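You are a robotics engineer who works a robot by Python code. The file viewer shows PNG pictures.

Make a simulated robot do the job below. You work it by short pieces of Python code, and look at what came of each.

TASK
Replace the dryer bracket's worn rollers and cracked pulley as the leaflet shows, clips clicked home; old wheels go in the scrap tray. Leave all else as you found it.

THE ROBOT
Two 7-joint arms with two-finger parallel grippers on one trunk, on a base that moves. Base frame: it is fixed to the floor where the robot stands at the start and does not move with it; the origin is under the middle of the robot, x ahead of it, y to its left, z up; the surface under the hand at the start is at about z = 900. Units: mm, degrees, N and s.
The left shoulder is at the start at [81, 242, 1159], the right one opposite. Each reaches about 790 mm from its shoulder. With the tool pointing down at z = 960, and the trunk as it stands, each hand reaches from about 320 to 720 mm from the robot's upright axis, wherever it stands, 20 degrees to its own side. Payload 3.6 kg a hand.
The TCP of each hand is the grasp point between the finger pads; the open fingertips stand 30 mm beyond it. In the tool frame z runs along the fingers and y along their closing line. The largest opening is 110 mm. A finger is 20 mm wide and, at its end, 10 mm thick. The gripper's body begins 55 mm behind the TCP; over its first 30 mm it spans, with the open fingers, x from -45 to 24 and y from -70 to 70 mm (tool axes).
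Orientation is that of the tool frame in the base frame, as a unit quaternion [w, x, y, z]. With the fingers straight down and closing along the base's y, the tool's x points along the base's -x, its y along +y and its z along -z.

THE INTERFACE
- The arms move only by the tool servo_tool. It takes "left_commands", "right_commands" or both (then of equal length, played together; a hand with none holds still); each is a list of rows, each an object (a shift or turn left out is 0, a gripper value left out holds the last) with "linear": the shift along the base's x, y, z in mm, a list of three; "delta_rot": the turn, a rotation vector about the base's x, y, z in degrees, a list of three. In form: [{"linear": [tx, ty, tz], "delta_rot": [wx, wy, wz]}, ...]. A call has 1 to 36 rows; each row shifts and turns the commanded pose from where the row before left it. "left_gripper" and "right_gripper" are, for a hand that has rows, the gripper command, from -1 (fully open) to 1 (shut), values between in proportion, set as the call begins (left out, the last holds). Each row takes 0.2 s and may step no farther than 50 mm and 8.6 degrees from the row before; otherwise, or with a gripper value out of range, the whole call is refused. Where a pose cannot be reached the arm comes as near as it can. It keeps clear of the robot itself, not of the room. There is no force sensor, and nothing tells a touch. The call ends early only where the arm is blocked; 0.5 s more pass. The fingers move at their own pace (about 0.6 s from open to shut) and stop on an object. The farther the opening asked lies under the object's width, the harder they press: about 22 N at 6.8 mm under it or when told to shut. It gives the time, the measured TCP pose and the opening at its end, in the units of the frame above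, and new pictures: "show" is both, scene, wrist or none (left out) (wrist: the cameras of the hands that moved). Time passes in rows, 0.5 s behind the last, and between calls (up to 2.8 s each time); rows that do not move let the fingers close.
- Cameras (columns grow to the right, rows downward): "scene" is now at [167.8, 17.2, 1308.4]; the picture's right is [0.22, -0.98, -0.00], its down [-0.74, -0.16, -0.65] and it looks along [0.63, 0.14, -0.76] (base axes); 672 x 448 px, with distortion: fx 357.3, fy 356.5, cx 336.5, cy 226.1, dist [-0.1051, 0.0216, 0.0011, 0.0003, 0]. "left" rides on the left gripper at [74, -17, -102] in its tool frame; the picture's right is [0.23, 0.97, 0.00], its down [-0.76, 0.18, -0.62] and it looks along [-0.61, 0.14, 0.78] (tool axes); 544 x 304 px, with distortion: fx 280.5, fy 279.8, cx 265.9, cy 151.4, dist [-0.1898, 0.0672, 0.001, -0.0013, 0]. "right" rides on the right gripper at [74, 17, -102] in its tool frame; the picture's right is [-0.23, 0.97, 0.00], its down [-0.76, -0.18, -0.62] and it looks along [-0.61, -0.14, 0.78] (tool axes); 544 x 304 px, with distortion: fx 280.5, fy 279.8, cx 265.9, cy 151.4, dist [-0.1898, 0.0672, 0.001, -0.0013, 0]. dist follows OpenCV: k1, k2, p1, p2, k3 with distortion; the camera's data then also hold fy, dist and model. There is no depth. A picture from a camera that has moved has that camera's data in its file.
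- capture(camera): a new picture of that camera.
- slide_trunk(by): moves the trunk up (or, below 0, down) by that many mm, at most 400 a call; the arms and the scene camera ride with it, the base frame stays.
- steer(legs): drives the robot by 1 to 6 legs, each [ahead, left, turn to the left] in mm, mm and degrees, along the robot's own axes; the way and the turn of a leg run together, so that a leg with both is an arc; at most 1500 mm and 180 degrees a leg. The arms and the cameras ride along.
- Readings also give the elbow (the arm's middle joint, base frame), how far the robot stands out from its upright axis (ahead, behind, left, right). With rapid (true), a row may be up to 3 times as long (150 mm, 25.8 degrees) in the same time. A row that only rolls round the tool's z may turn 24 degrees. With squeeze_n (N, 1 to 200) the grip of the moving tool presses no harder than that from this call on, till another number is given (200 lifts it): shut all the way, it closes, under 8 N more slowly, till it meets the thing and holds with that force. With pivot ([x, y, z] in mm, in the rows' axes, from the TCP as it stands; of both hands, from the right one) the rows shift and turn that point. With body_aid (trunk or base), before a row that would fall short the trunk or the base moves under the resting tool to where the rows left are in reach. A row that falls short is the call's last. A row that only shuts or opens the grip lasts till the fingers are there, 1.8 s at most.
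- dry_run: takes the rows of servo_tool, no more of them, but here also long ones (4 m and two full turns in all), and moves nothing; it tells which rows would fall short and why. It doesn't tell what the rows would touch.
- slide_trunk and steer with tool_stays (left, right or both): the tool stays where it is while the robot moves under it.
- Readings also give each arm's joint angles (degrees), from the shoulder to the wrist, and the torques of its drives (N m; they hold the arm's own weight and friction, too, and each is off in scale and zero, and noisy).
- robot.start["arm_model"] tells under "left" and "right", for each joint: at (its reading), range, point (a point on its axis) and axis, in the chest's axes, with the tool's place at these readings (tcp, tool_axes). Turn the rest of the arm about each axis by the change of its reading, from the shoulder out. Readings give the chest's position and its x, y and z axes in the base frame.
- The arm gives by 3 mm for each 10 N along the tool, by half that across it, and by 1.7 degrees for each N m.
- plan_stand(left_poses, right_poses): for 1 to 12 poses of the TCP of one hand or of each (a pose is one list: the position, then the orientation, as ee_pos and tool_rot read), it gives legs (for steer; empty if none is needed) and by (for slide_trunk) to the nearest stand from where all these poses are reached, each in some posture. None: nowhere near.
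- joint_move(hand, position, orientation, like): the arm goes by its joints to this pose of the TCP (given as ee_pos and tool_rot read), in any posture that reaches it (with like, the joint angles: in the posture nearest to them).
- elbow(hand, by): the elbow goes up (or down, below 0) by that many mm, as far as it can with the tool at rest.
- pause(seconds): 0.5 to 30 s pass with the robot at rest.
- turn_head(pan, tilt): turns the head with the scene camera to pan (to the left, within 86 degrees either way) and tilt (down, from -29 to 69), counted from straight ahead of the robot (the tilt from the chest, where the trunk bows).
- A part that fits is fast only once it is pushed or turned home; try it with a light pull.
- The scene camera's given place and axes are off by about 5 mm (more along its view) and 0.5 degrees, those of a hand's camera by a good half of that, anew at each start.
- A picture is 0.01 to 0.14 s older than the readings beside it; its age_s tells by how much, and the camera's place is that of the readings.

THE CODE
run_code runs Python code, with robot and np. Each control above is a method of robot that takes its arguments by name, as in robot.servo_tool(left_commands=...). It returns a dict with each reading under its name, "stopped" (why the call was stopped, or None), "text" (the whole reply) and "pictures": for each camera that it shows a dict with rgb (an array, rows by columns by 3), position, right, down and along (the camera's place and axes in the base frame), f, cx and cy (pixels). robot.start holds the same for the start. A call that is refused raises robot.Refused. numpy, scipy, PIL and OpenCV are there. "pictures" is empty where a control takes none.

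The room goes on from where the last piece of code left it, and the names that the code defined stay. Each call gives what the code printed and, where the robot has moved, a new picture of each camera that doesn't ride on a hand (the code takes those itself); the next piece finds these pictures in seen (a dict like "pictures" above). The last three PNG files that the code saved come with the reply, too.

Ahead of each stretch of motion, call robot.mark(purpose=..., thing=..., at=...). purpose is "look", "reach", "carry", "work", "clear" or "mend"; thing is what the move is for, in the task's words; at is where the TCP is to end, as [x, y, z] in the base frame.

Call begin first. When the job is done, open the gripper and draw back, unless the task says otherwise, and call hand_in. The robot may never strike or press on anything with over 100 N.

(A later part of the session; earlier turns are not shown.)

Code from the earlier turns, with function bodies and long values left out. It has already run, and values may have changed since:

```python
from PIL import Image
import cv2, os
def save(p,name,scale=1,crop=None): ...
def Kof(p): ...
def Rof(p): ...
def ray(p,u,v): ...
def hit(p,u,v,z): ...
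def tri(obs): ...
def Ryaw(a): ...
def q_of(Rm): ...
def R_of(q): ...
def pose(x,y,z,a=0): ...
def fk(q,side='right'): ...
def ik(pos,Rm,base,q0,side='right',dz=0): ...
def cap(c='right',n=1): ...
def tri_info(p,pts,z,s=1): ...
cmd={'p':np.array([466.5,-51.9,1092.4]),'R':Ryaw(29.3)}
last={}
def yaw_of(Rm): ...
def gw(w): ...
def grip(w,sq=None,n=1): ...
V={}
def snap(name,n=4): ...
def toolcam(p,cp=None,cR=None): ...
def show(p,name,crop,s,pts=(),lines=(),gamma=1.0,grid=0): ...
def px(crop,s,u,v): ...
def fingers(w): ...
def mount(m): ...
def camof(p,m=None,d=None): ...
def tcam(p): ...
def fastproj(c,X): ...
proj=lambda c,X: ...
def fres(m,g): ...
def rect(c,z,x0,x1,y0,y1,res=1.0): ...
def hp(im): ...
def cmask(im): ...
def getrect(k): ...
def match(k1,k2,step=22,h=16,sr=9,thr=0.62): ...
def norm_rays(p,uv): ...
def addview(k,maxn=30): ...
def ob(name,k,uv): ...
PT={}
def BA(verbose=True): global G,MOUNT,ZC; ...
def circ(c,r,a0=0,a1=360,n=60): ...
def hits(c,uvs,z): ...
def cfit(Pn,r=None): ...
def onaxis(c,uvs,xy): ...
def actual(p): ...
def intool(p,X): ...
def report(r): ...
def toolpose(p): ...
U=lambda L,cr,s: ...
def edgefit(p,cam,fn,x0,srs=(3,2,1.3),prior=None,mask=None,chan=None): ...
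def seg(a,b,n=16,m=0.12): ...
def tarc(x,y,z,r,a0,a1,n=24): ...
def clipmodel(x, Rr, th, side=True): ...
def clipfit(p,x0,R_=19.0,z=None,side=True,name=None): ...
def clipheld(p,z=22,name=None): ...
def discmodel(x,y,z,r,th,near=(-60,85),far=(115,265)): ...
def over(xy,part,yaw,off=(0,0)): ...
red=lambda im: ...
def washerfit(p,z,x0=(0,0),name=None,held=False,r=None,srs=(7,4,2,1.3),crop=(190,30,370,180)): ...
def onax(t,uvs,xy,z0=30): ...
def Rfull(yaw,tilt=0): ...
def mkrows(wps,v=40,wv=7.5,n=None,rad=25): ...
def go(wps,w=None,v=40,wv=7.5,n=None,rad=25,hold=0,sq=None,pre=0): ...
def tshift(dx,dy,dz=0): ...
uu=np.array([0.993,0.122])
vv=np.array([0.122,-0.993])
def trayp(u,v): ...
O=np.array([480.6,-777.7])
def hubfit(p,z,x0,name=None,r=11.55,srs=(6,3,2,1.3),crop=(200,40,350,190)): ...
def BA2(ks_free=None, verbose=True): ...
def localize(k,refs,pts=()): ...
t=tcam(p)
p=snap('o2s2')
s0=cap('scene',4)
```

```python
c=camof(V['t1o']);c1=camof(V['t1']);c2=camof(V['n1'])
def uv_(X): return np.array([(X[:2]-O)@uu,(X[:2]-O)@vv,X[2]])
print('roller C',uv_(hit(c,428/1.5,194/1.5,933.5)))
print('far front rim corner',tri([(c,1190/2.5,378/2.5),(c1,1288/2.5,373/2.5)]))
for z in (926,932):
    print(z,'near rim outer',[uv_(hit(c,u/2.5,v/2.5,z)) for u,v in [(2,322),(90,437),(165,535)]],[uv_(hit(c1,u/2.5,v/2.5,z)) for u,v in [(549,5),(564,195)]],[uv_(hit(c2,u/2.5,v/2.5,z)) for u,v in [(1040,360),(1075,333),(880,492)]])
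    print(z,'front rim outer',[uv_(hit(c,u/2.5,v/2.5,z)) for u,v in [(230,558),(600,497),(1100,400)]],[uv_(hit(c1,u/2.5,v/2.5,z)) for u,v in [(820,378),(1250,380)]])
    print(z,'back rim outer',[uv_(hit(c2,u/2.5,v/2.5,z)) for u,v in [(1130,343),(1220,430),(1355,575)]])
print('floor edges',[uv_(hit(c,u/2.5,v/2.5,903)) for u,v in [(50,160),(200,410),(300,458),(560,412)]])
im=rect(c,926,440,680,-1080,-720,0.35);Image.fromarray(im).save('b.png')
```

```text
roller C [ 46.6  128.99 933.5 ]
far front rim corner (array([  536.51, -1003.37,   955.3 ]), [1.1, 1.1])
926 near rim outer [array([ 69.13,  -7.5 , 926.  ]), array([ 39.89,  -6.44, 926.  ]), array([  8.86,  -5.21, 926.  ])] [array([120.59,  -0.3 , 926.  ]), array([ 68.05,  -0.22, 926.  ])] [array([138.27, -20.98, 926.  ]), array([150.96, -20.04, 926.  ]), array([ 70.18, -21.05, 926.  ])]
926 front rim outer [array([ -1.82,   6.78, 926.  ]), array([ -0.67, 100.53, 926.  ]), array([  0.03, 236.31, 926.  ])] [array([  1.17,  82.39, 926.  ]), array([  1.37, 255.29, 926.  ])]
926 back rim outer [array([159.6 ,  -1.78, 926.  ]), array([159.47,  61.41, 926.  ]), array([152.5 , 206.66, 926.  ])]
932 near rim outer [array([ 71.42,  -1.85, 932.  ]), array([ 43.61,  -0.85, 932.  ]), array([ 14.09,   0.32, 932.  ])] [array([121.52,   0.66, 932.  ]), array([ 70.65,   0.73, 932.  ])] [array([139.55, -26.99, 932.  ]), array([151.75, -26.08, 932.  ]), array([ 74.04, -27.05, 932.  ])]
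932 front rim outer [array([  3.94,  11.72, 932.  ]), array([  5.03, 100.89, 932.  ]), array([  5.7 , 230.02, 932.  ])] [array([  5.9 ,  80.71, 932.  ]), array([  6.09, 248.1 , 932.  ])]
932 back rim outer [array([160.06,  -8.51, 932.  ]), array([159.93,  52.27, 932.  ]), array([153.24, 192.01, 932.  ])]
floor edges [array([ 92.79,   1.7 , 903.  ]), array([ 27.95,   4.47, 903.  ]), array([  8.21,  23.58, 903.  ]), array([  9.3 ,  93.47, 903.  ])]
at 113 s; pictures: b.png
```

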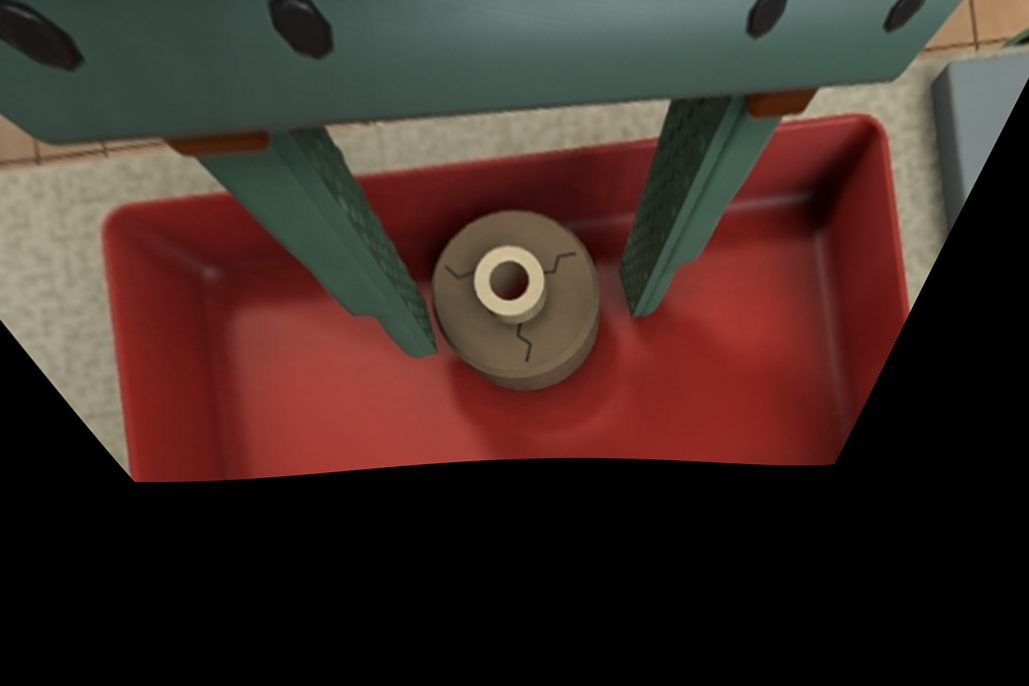

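```python
A_=trayp(110,56)
wps=[tshift(0,0,16),(545,-380,1020,-95),(*A_,1005,-172),(*A_,941,-172)]
rows,Q=mkrows(wps,v=43,rad=25);txt=robot.dry_run(right_commands=rows)['text'];print(len(rows),txt);assert 'every row' in txt
robot.mark(purpose="carry",thing="cracked pulley",at=[*A_,941])
go(wps[:3]+[(*A_,980,-172)],v=43,rad=20)
p=snap('t2');save(p,'a.png',2.5)
c=camof(p)
im=rect(c,933,440,680,-1000,-720,0.35)
f=lambda X:(int((X[1]+1000)/0.35),int((X[0]-440)/0.35))
a,Ra=actual(p)
for sg in(-1,1): cv2.polylines(im,[np.array([f(a+Ra@np.array([dx,sg*dy,0])) for dx,dy in[(-10,30),(10,30),(10,46),(-10,46)]],np.int32)],True,(0,255,255),1)
Image.fromarray(im).save('b.png')
```

```text
24 every row is in reach
t 118.3 ee [ 597.9 -820.5  981.6] err [ 1.24 -0.61  1.6 ] rot err [ 0.24 -0.1  -0.09] w 50.4 stopped None
   q [89.1, 98.9, -79.7, 29.6, -124.7, 111.4, -84.2] tau [-0.46, 2.75, 3.25, 0.75, 0.24, -0.02, -0.07]
at 118 s; pictures: scene, a.png, b.png
```

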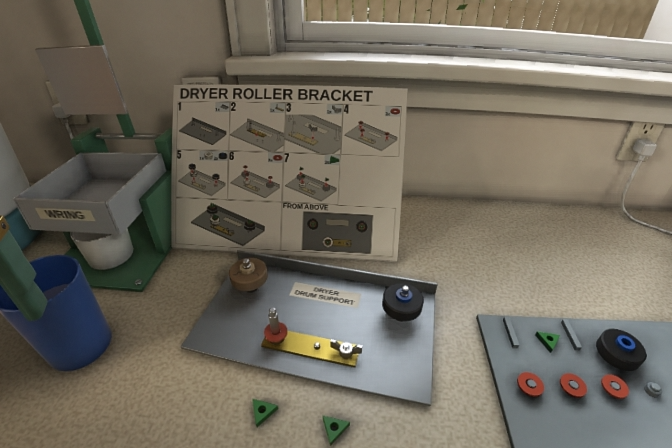

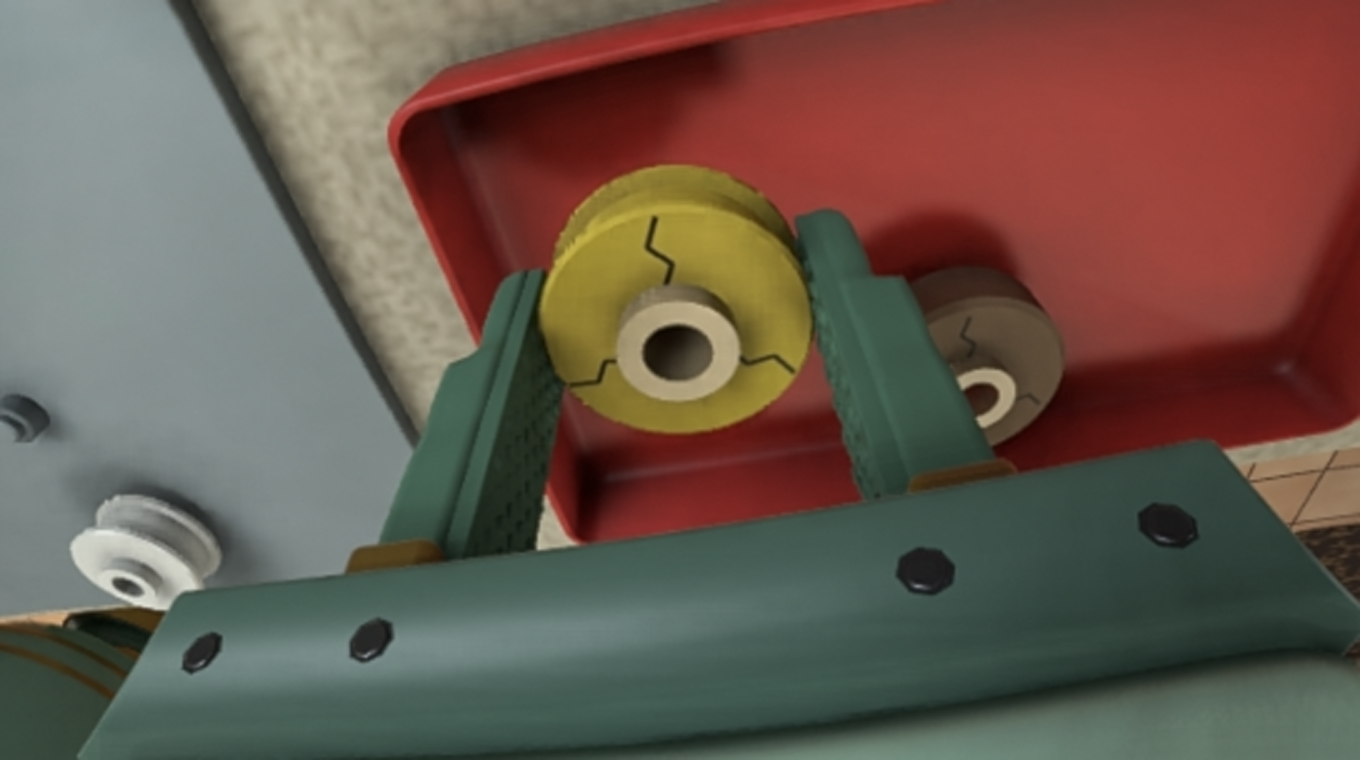

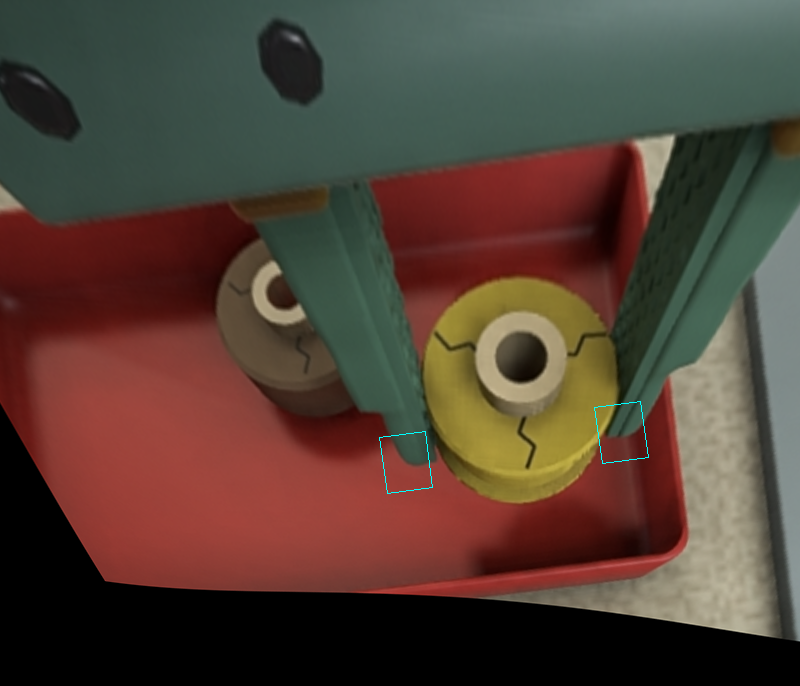

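```python
go([(*A_,941,-172)],v=16)
robot.mark(purpose="clear",thing="cracked pulley",at=[*A_,995])
grip(59)
p=snap('t2o');save(p,'b.png',2)
robot.mark(purpose="reach",thing="new pulley",at=[477,-595,943])
go([(*A_,990,-172)],v=25,n=3)
go([(560,-750,1000,-160),(477.5,-595,997,-125),(477.5,-595,980,-125)],w=68,v=38,rad=20,hold=1)
p=snap('n2');save(p,'a.png',2.5)
```

```text
t 119.5 ee [ 596.1 -820.7  941.8] err [-0.56 -0.81  0.8 ] rot err [ 0.24 -0.1   0.02] w 50.4 stopped None
   q [94.1, 98.6, -97.4, 30.1, -109.4, 101.6, -79.6] tau [-0.91, 1.5, 3.69, -0.9, 0.19, 0.18, -0.19]
t 120.0 ee [ 596.5 -820.7  941.4] err [-0.16 -0.81  0.4 ] rot err [ 0.24 -0.1   0.02] w 58.3 stopped None
   q [94.1, 98.4, -97.7, 29.7, -109.1, 101.6, -79.8] tau [-0.5, 0.91, 3.48, -0.69, 0.21, 0.09, -0.15]
t 121.1 ee [ 596.5 -820.2  988.9] err [-0.16 -0.31 -1.1 ] rot err [ 0.24 -0.1   0.02] w 58.3 stopped None
   q [85.4, 100.1, -76.3, 31.7, -124.5, 112.3, -83.6] tau [-0.35, 3.3, 3.48, 0.08, 0.31, 0.07, -0.18]
t 124.3 ee [ 476.1 -595.1  980.7] err [-1.4 -0.1  0.7] rot err [ 0.15 -0.05 -0.38] w 68.3 stopped None
   q [95.6, 137.6, -85.7, 122.3, -121.2, 108.3, -75.4] tau [-5.11, 0.48, 6.1, 0.13, 0.26, 0.0, -0.14]
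at 124 s; pictures: scene, b.png, a.png
```

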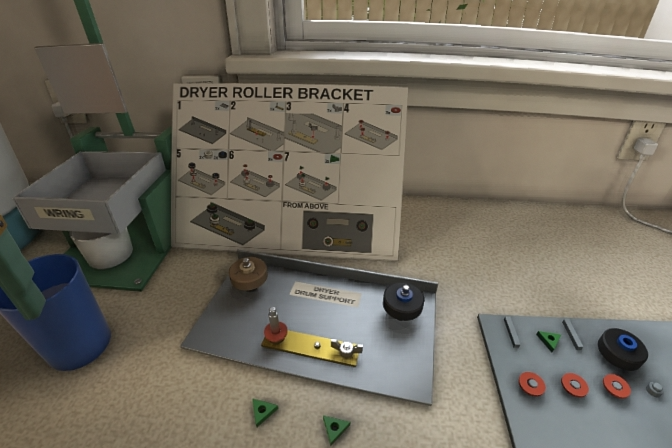

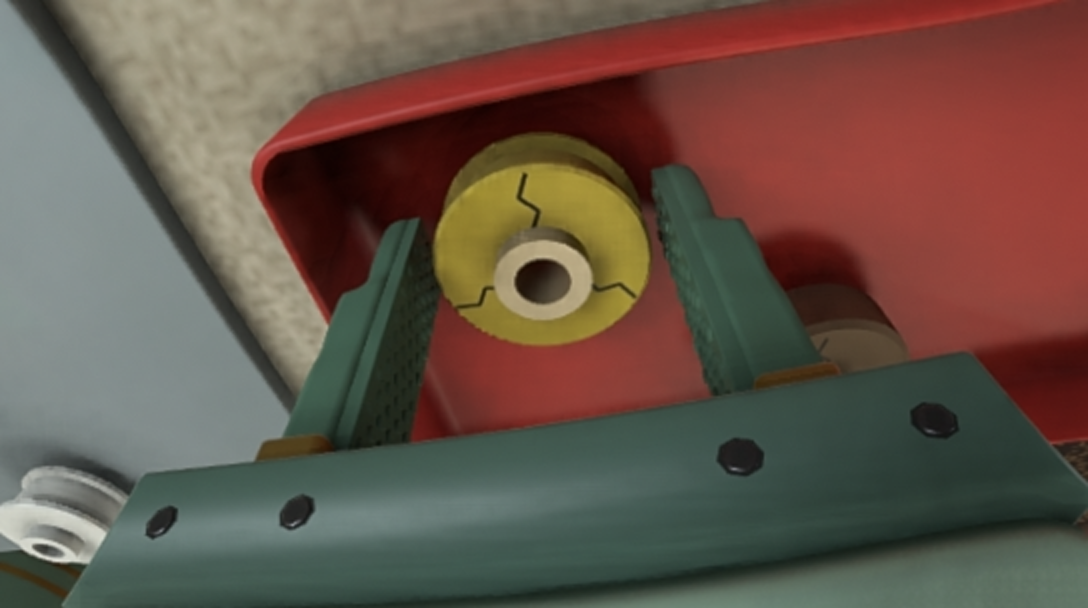

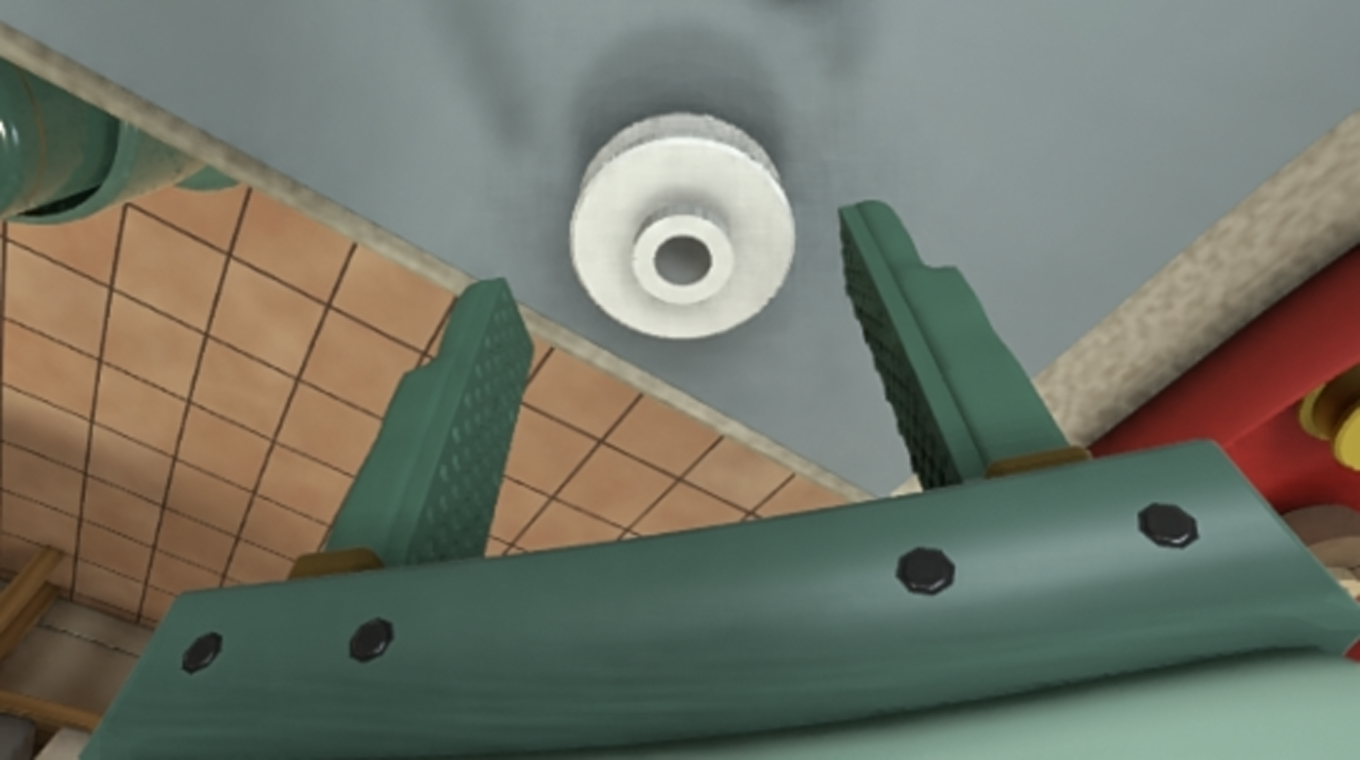

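```python
p=V['n2'];X=hit(tcam(p),683/2.5,260/2.5,41.5)
x=hubfit(p,41.5,X[:2],srs=(2,1.3))
go([tshift(x[0]*0.8,x[1]*0.6,-37)],v=16)
p=snap('n2g');x=hubfit(p,4.5,(0,0),srs=(5,3,2,1.3))
assert abs(x[1])<2.5 and abs(x[0])<4
grip(0)
p=snap('n2c');x=hubfit(p,4.5,(x[0],0),'a.png',srs=(4,3,2,1.3))
t=tcam(p)
y,e,ls,E=edgefit(p,t,lambda y:[tarc(x[0],x[1],y[0],y[1],125,235)],[10,25.6],srs=(5,3,2),prior=lambda y:[(y[1]-25.6)*3]);print('upper flange',y,e)
y,e,ls,E=edgefit(p,t,lambda y:[tarc(x[0],x[1],y[0],y[1],-40,60)],[30,25.6],srs=(4,3,2),prior=lambda y:[(y[1]-25.6)*3]);print('lower flange',y,e)
```

```text
hub in tool [-1.54  1.19 11.33  6.44] res 0.04
t 125.4 ee [ 477.2 -595.2  942.9] err [-0.18  1.22 -0.1 ] rot err [ 0.15 -0.05 -0.38] w 68.3 stopped None
   q [99.0, 136.9, -94.3, 122.1, -124.1, 103.0, -72.5] tau [-4.5, -0.32, 6.99, 0.82, 0.24, -0.02, -0.12]
hub in tool [-2.41  0.16 11.34  6.5 ] res 0.07
t 126.5 ee [ 476.1 -595.5  942.8] err [-1.28  0.92 -0.2 ] rot err [ 0.05 -0.1  -0.38] w 50.1 stopped None
   q [99.2, 137.4, -93.6, 122.3, -124.2, 103.7, -73.1] tau [-5.36, -0.69, 6.94, 0.43, 0.27, 0.08, -0.15]
hub in tool [-2.81 -0.23 11.47  6.55] res 0.07
upper flange [10.46 25.64] 0.16718255048091632
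lower flange [30.38 26.41] 0.248533105454227
at 127 s; pictures: scene, a.png
```

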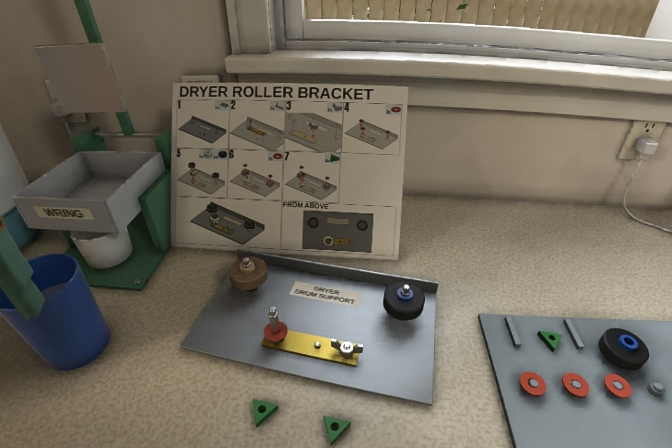

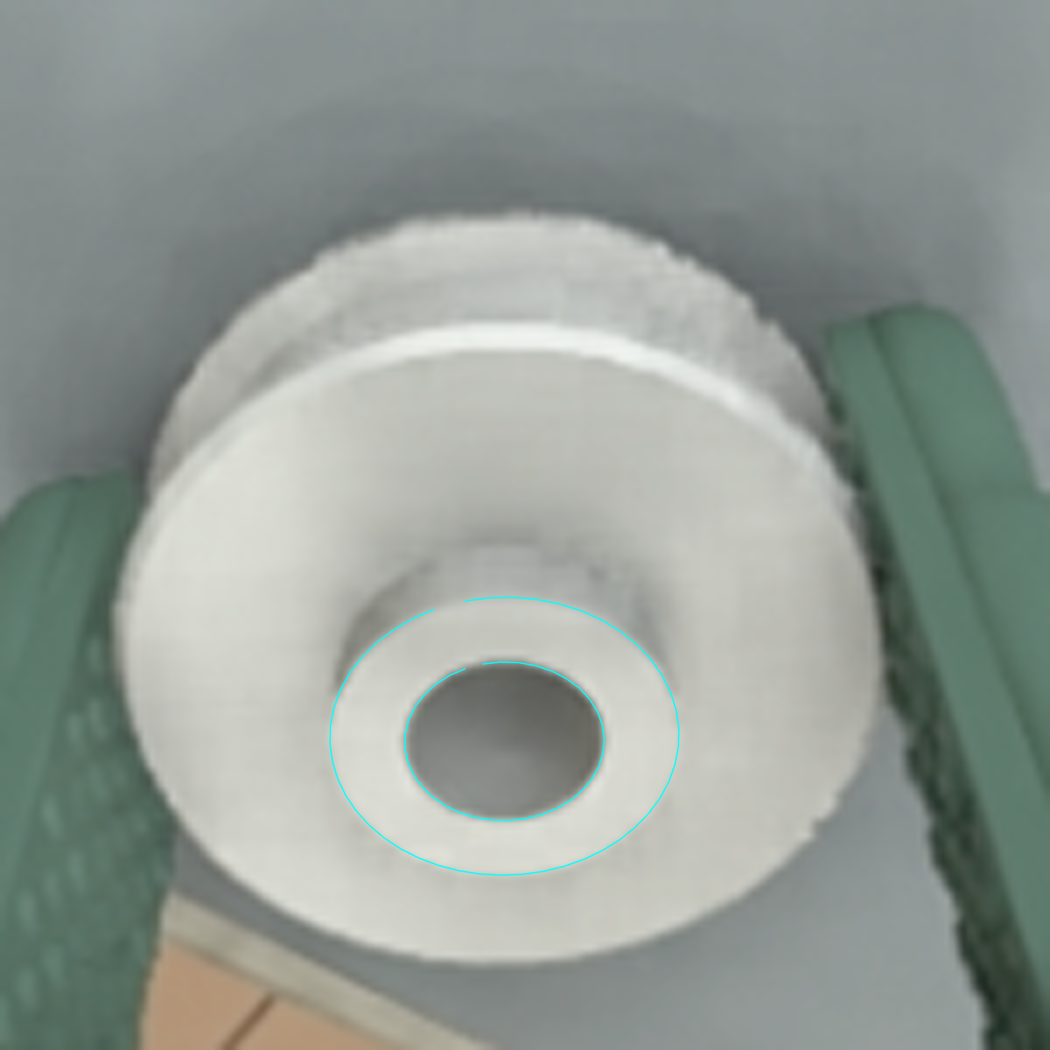

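```python
wheel=np.array([-2.8,-0.2])
tg=over(PT['P'][:2],wheel,-40,(0.2,0.2));print(tg)
robot.mark(purpose="carry",thing="new pulley",at=[*tg,962])
go([tshift(0,0,50),(540,-350,1015,-85),(*tg,1028,-40),(*tg,1010,-40)],v=40,rad=20,hold=1)
p=snap('n2h');x=hubfit(p,4.5,wheel,srs=(3,2,1.3));show(p,'a.png',(150,0,410,200),5,gamma=0.7)
localize('n2h',['h1','u1','g1','w1','R0']);print('shaft in tool',intool(p,PT['P']))
```

```text
[520.67  37.09]
t 131.2 ee [ 519.3   37.2 1010.5] err [-1.37  0.11  0.5 ] rot err [ 0.15  0.07 -0.35] w 50.1 stopped None
   q [100.8, 18.6, -82.4, 93.6, -130.2, 120.8, -76.8] tau [15.48, -0.43, 7.43, 0.51, 0.25, 0.14, -0.07]
hub in tool [-2.83 -0.24 11.52  6.55] res 0.09
localized with 335 patches, d [-0.39  1.04 -0.42 -0.02  0.07  0.05] actual-cmd [-1.06  1.15 -0.15]
shaft in tool [-4.41 -0.65 38.74]
at 131 s; pictures: scene, a.png
```

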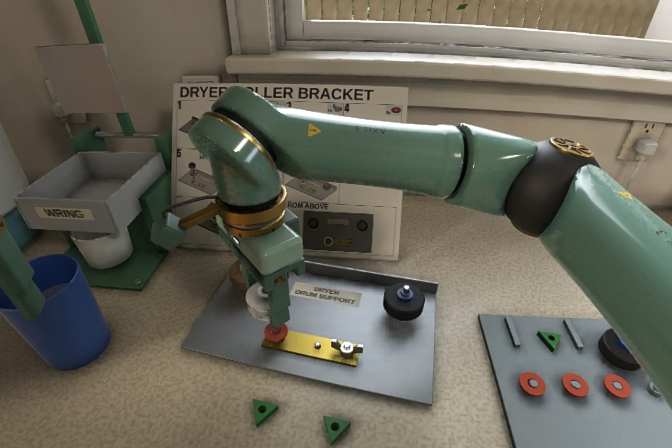

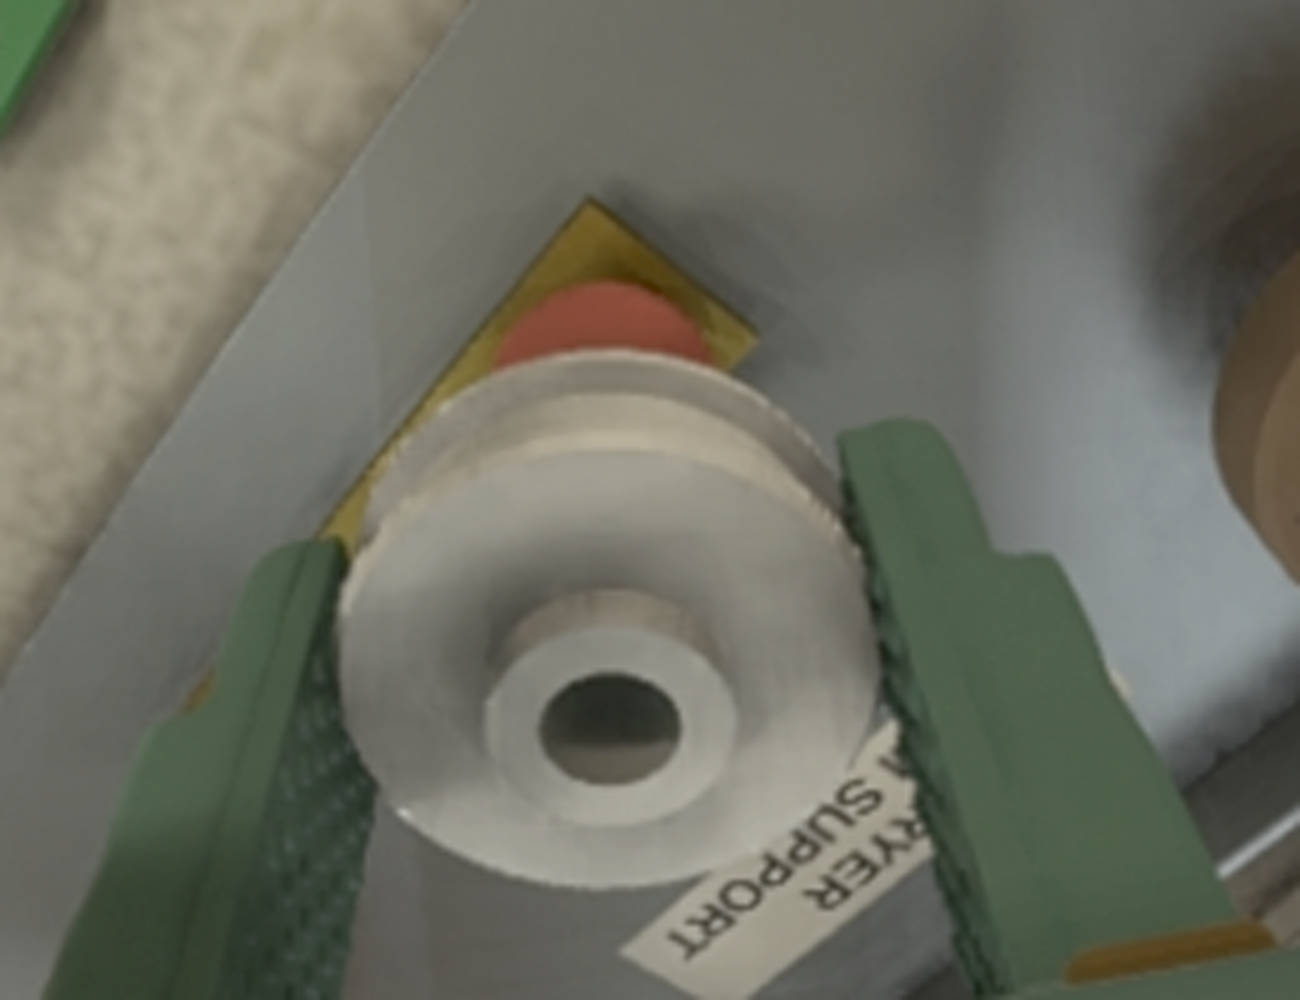

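```python
go([tshift(-1.2,-0.3,-2),tshift(-1.2,-0.3,-18)],v=5,rad=1)
p=snap('n2i');x=hubfit(p,4.5,wheel,srs=(3,2,1.3))
ez=last['right_ee_pos'][2]-cmd['p'][2]
assert ez<2.5 and abs(x[0]+2.83)<0.6,(ez,x)
go([(*cmd['p'][:2],962.2,-40)],v=9)
p=snap('n2d');show(p,'a.png',(150,0,410,200),5,gamma=0.7)
```

```text
t 133.2 ee [521.9  36.2 992.1] err [0.5  0.11 0.1 ] rot err [ 0.11 -0.04 -0.35] w 50.1 stopped None
   q [98.8, 19.2, -83.2, 94.4, -131.2, 118.8, -75.7] tau [15.74, -2.35, 7.45, 1.13, 0.74, 0.31, -0.14]
hub in tool [-2.84 -0.23 11.51  6.55] res 0.07
t 134.8 ee [520.6  35.7 962.4] err [-0.8  -0.39  0.2 ] rot err [ 0.    0.   -0.35] w 50.1 stopped None
   q [95.7, 19.3, -84.4, 94.5, -132.5, 115.8, -74.4] tau [14.43, -2.01, 7.45, 1.27, 0.7, 0.07, -0.15]
at 135 s; pictures: scene, a.png
```

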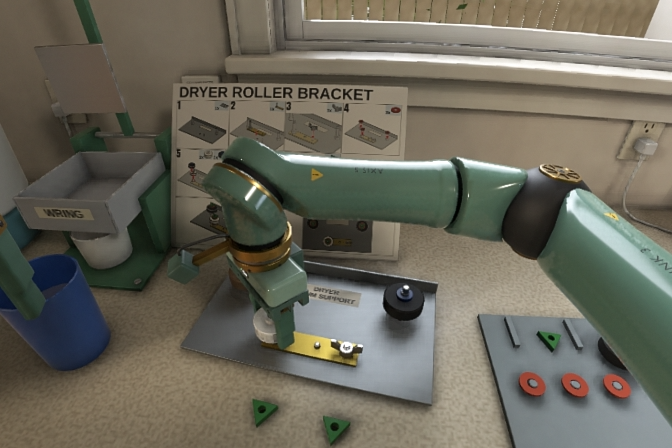

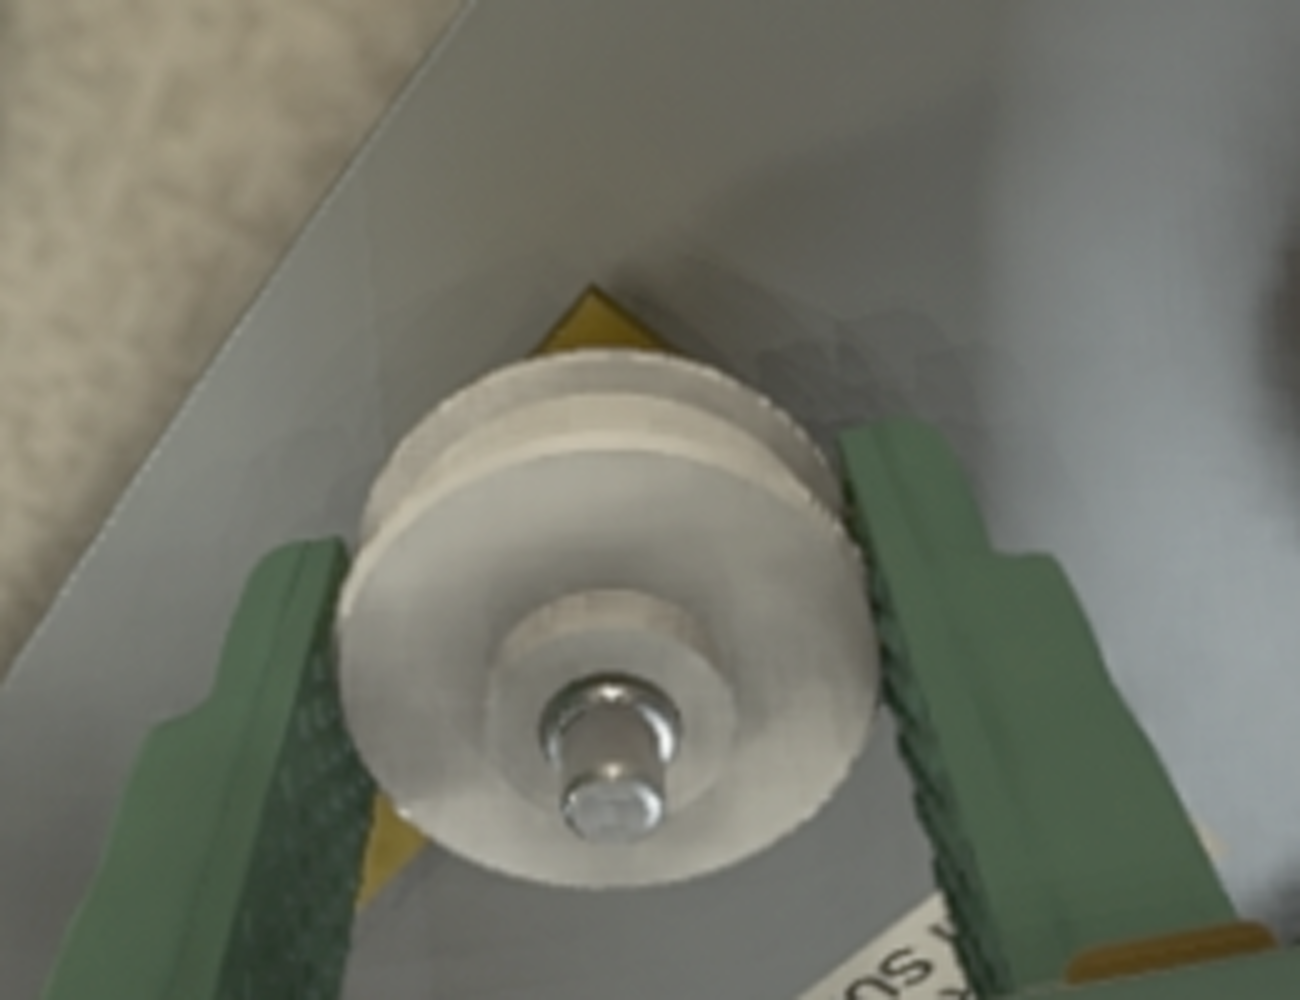

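```python
robot.mark(purpose="clear",thing="new pulley",at=[521,36,1015])
grip(70)
p=snap('n2o')
Image.fromarray(np.hstack([cv2.resize(V[k]['rgb'][90:185,225:320],None,fx=7,fy=7,interpolation=cv2.INTER_CUBIC) for k in ('n2o','o2')])).save('b.png')
tg=PT['L'][:2]+[0,0]
robot.mark(purpose="reach",thing="worn left roller",at=[*tg,965])
go([tshift(0,0,60),(*tg,1024,-40),(*tg,965,-40)],v=30,rad=22,hold=1)
p=snap('o3');show(p,'a.png',(150,30,410,220),5,gamma=0.7)
t=tcam(p);x,e,ls,E=edgefit(p,t,lambda x:[tarc(x[0],x[1],11,11.45,-120,120)],[0,0],srs=(5,3,2));print(x,e)
```

```text
t 135.6 ee [520.6  36.2 962.3] err [-0.8   0.11  0.1 ] rot err [ 0.    0.   -0.35] w 70.1 stopped None
   q [95.6, 19.1, -84.5, 94.3, -132.5, 115.8, -74.4] tau [14.94, -0.8, 7.31, 0.97, 0.26, 0.0, -0.12]
t 138.0 ee [609.5 110.7 964.3] err [-0.54  1.83 -0.7 ] rot err [ 0.    0.   -0.35] w 70.1 stopped None
   q [99.3, 2.9, -88.1, 53.2, -127.8, 110.9, -96.5] tau [17.34, -0.89, 5.74, 0.77, 0.26, 0.05, -0.11]
[0.74 0.2 ] 0.26107766560141454
at 138 s; pictures: scene, b.png, a.png
```

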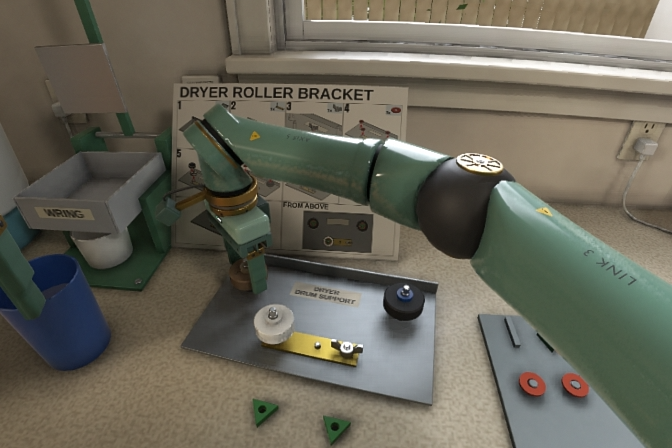

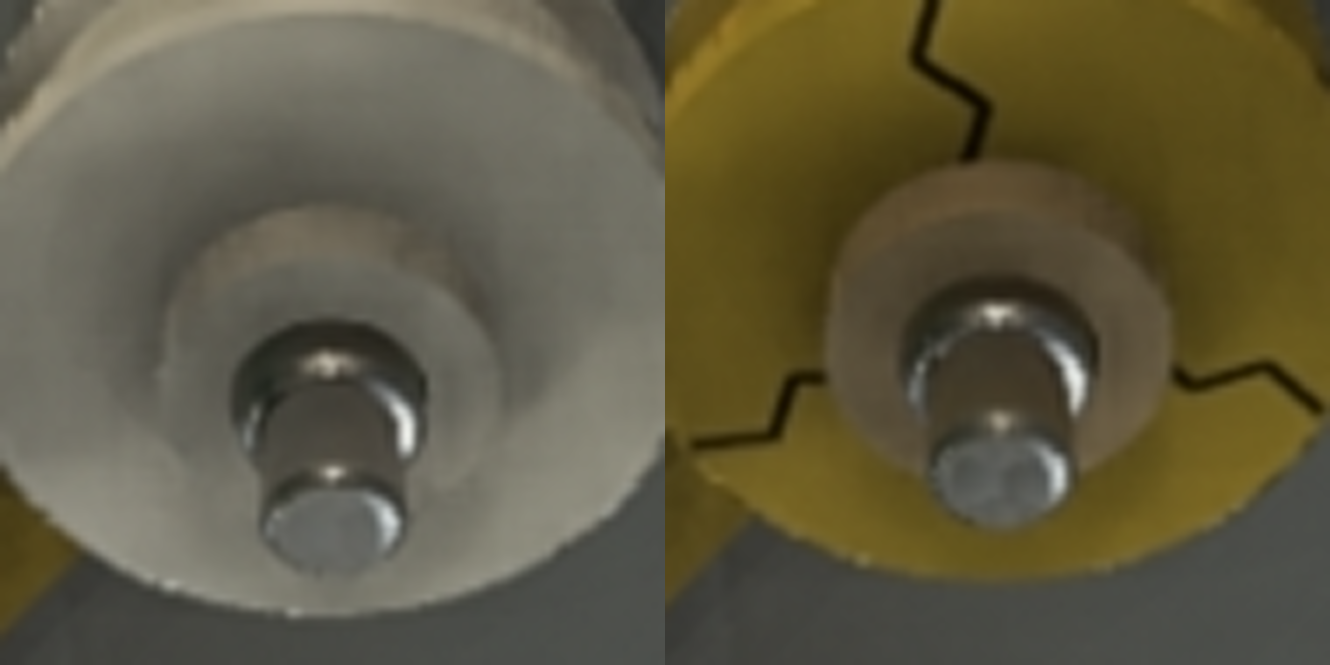

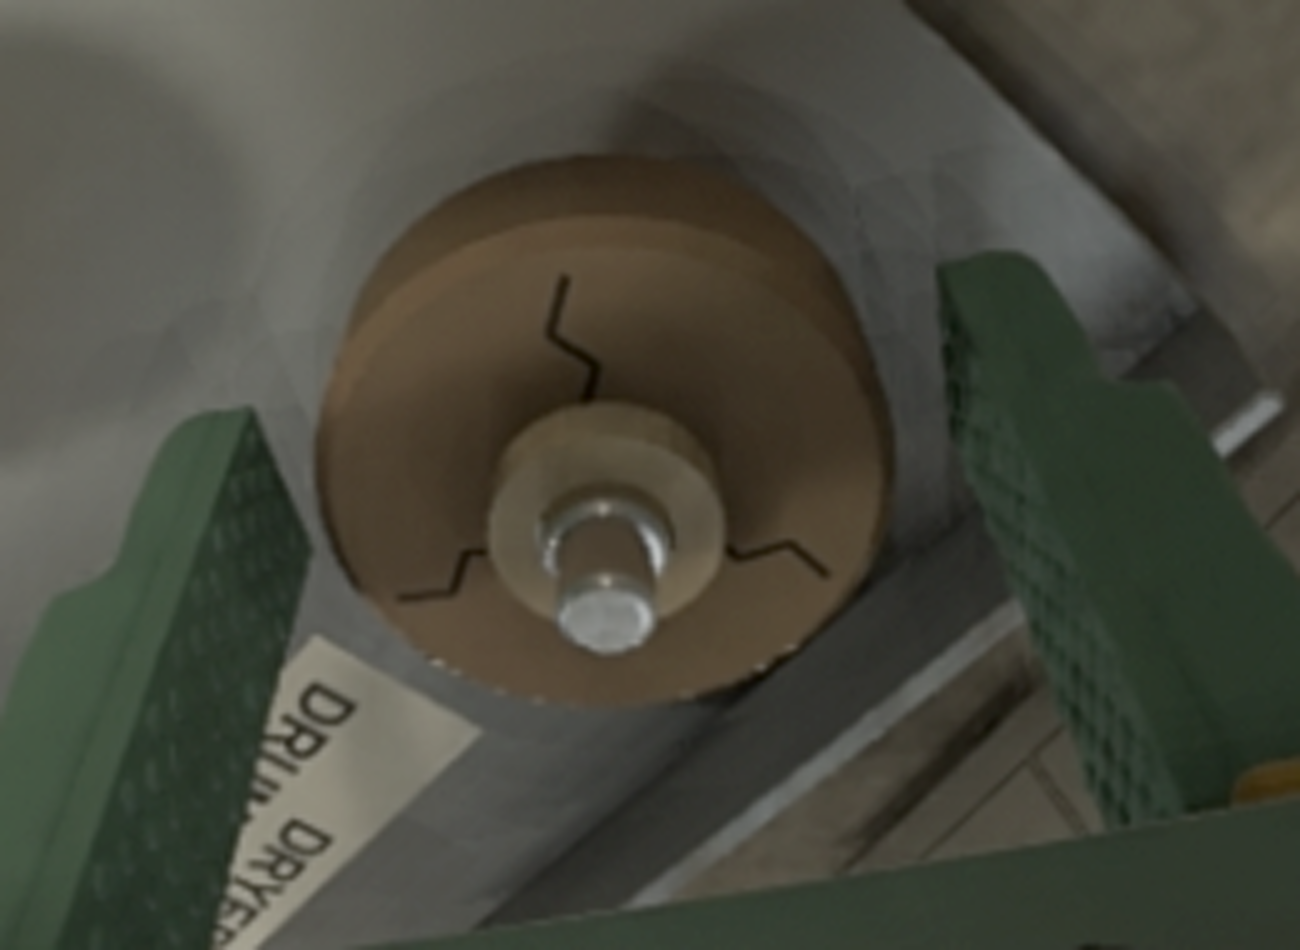

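```python
print(hit(t,*px((150,30),5,606,620),-2.4))
grip(0)
p=snap('o3c')
robot.mark(purpose="work",thing="worn left roller",at=[*cmd['p'][:2],1004.5])
go([tshift(0,0,39.5)],v=10)
p=snap('o3m');show(p,'a.png',(150,0,410,200),4,gamma=0.7)
s0=cap('scene',4);show(s0,'b.png',(210,220,300,320),9,gamma=0.7)
```

```text
[-1.83 -0.46 -2.4 ]
t 139.0 ee [608.9 110.5 965. ] err [-1.14  1.63  0.  ] rot err [-0.18  0.19 -0.35] w 56.5 stopped None
   q [99.3, 2.7, -88.2, 52.8, -127.6, 111.0, -96.6] tau [18.62, -1.49, 5.62, 0.43, 0.27, 0.09, -0.12]
t 140.8 ee [ 609.3  110.1 1003.9] err [-0.74  1.23 -0.6 ] rot err [-0.07  0.15 -0.35] w 56.5 stopped None
   q [103.3, 2.6, -86.8, 52.4, -128.3, 116.3, -99.6] tau [18.52, -0.51, 5.72, 0.6, 0.31, 0.08, -0.12]
at 141 s; pictures: scene, a.png, b.png
```

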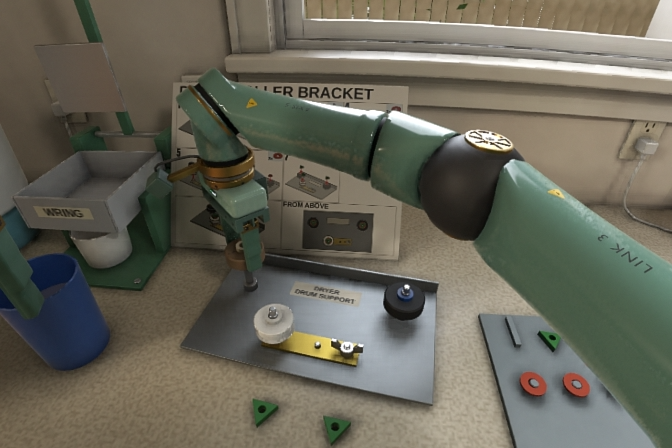

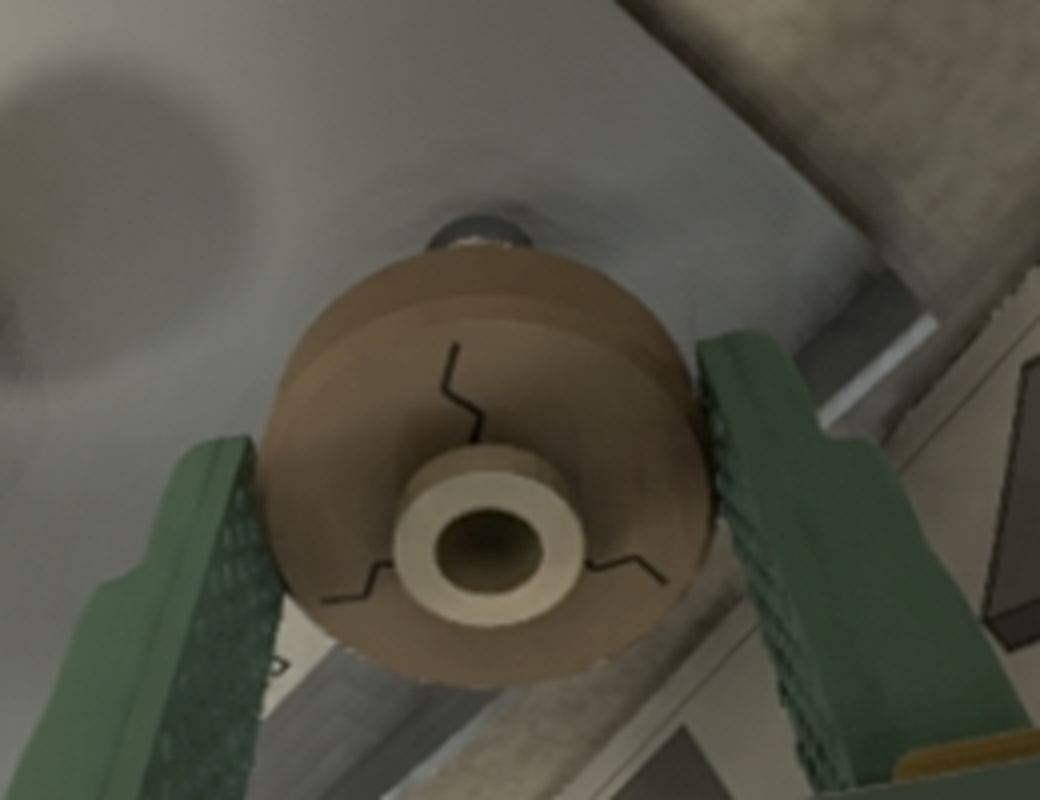

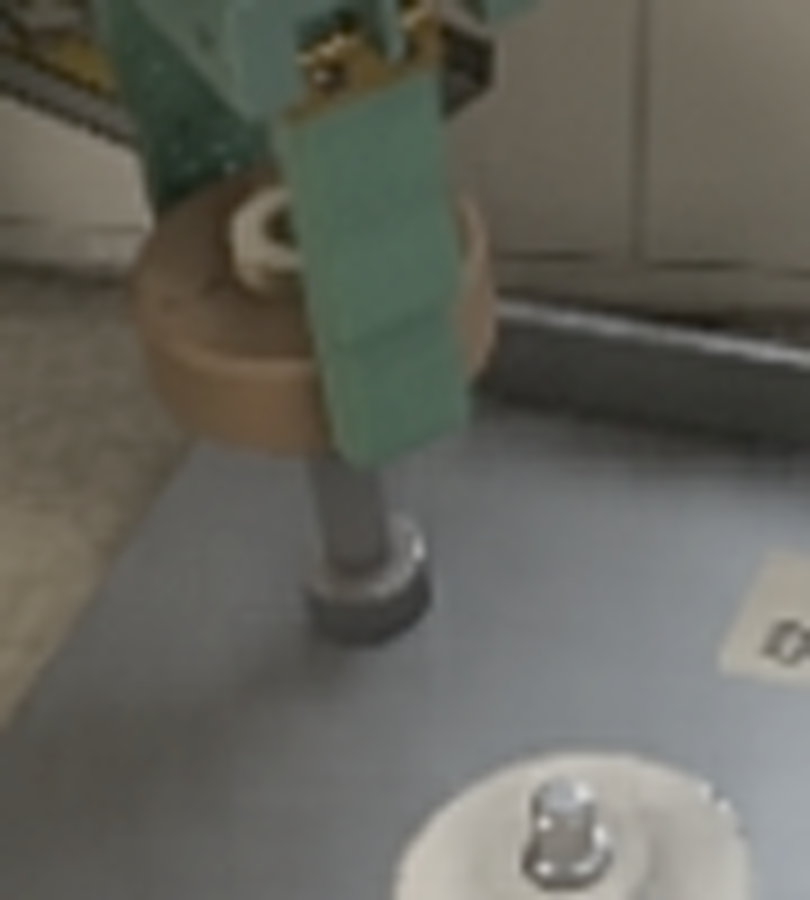

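```python
robot.mark(purpose="work",thing="lower washer clinging to the worn left roller",at=[612,112,1010])
go([tshift(0,4,0),tshift(0,4,5.8)],v=1.4,rad=0.5)
p=snap('o3s');show(p,'a.png',(150,0,410,200),4,gamma=0.7)
s0=cap('scene',4);show(s0,'b.png',(210,220,300,320),9,gamma=0.7)
```

```text
t 143.0 ee [ 611.5  111.1 1010. ] err [-1.11 -0.83 -0.3 ] rot err [-0.07  0.15 -0.35] w 56.5 stopped None
   q [104.2, 1.9, -87.1, 50.6, -127.9, 116.7, -100.8] tau [17.91, -0.27, 5.45, 0.42, 0.23, 0.04, -0.11]
at 143 s; pictures: scene, a.png, b.png
```

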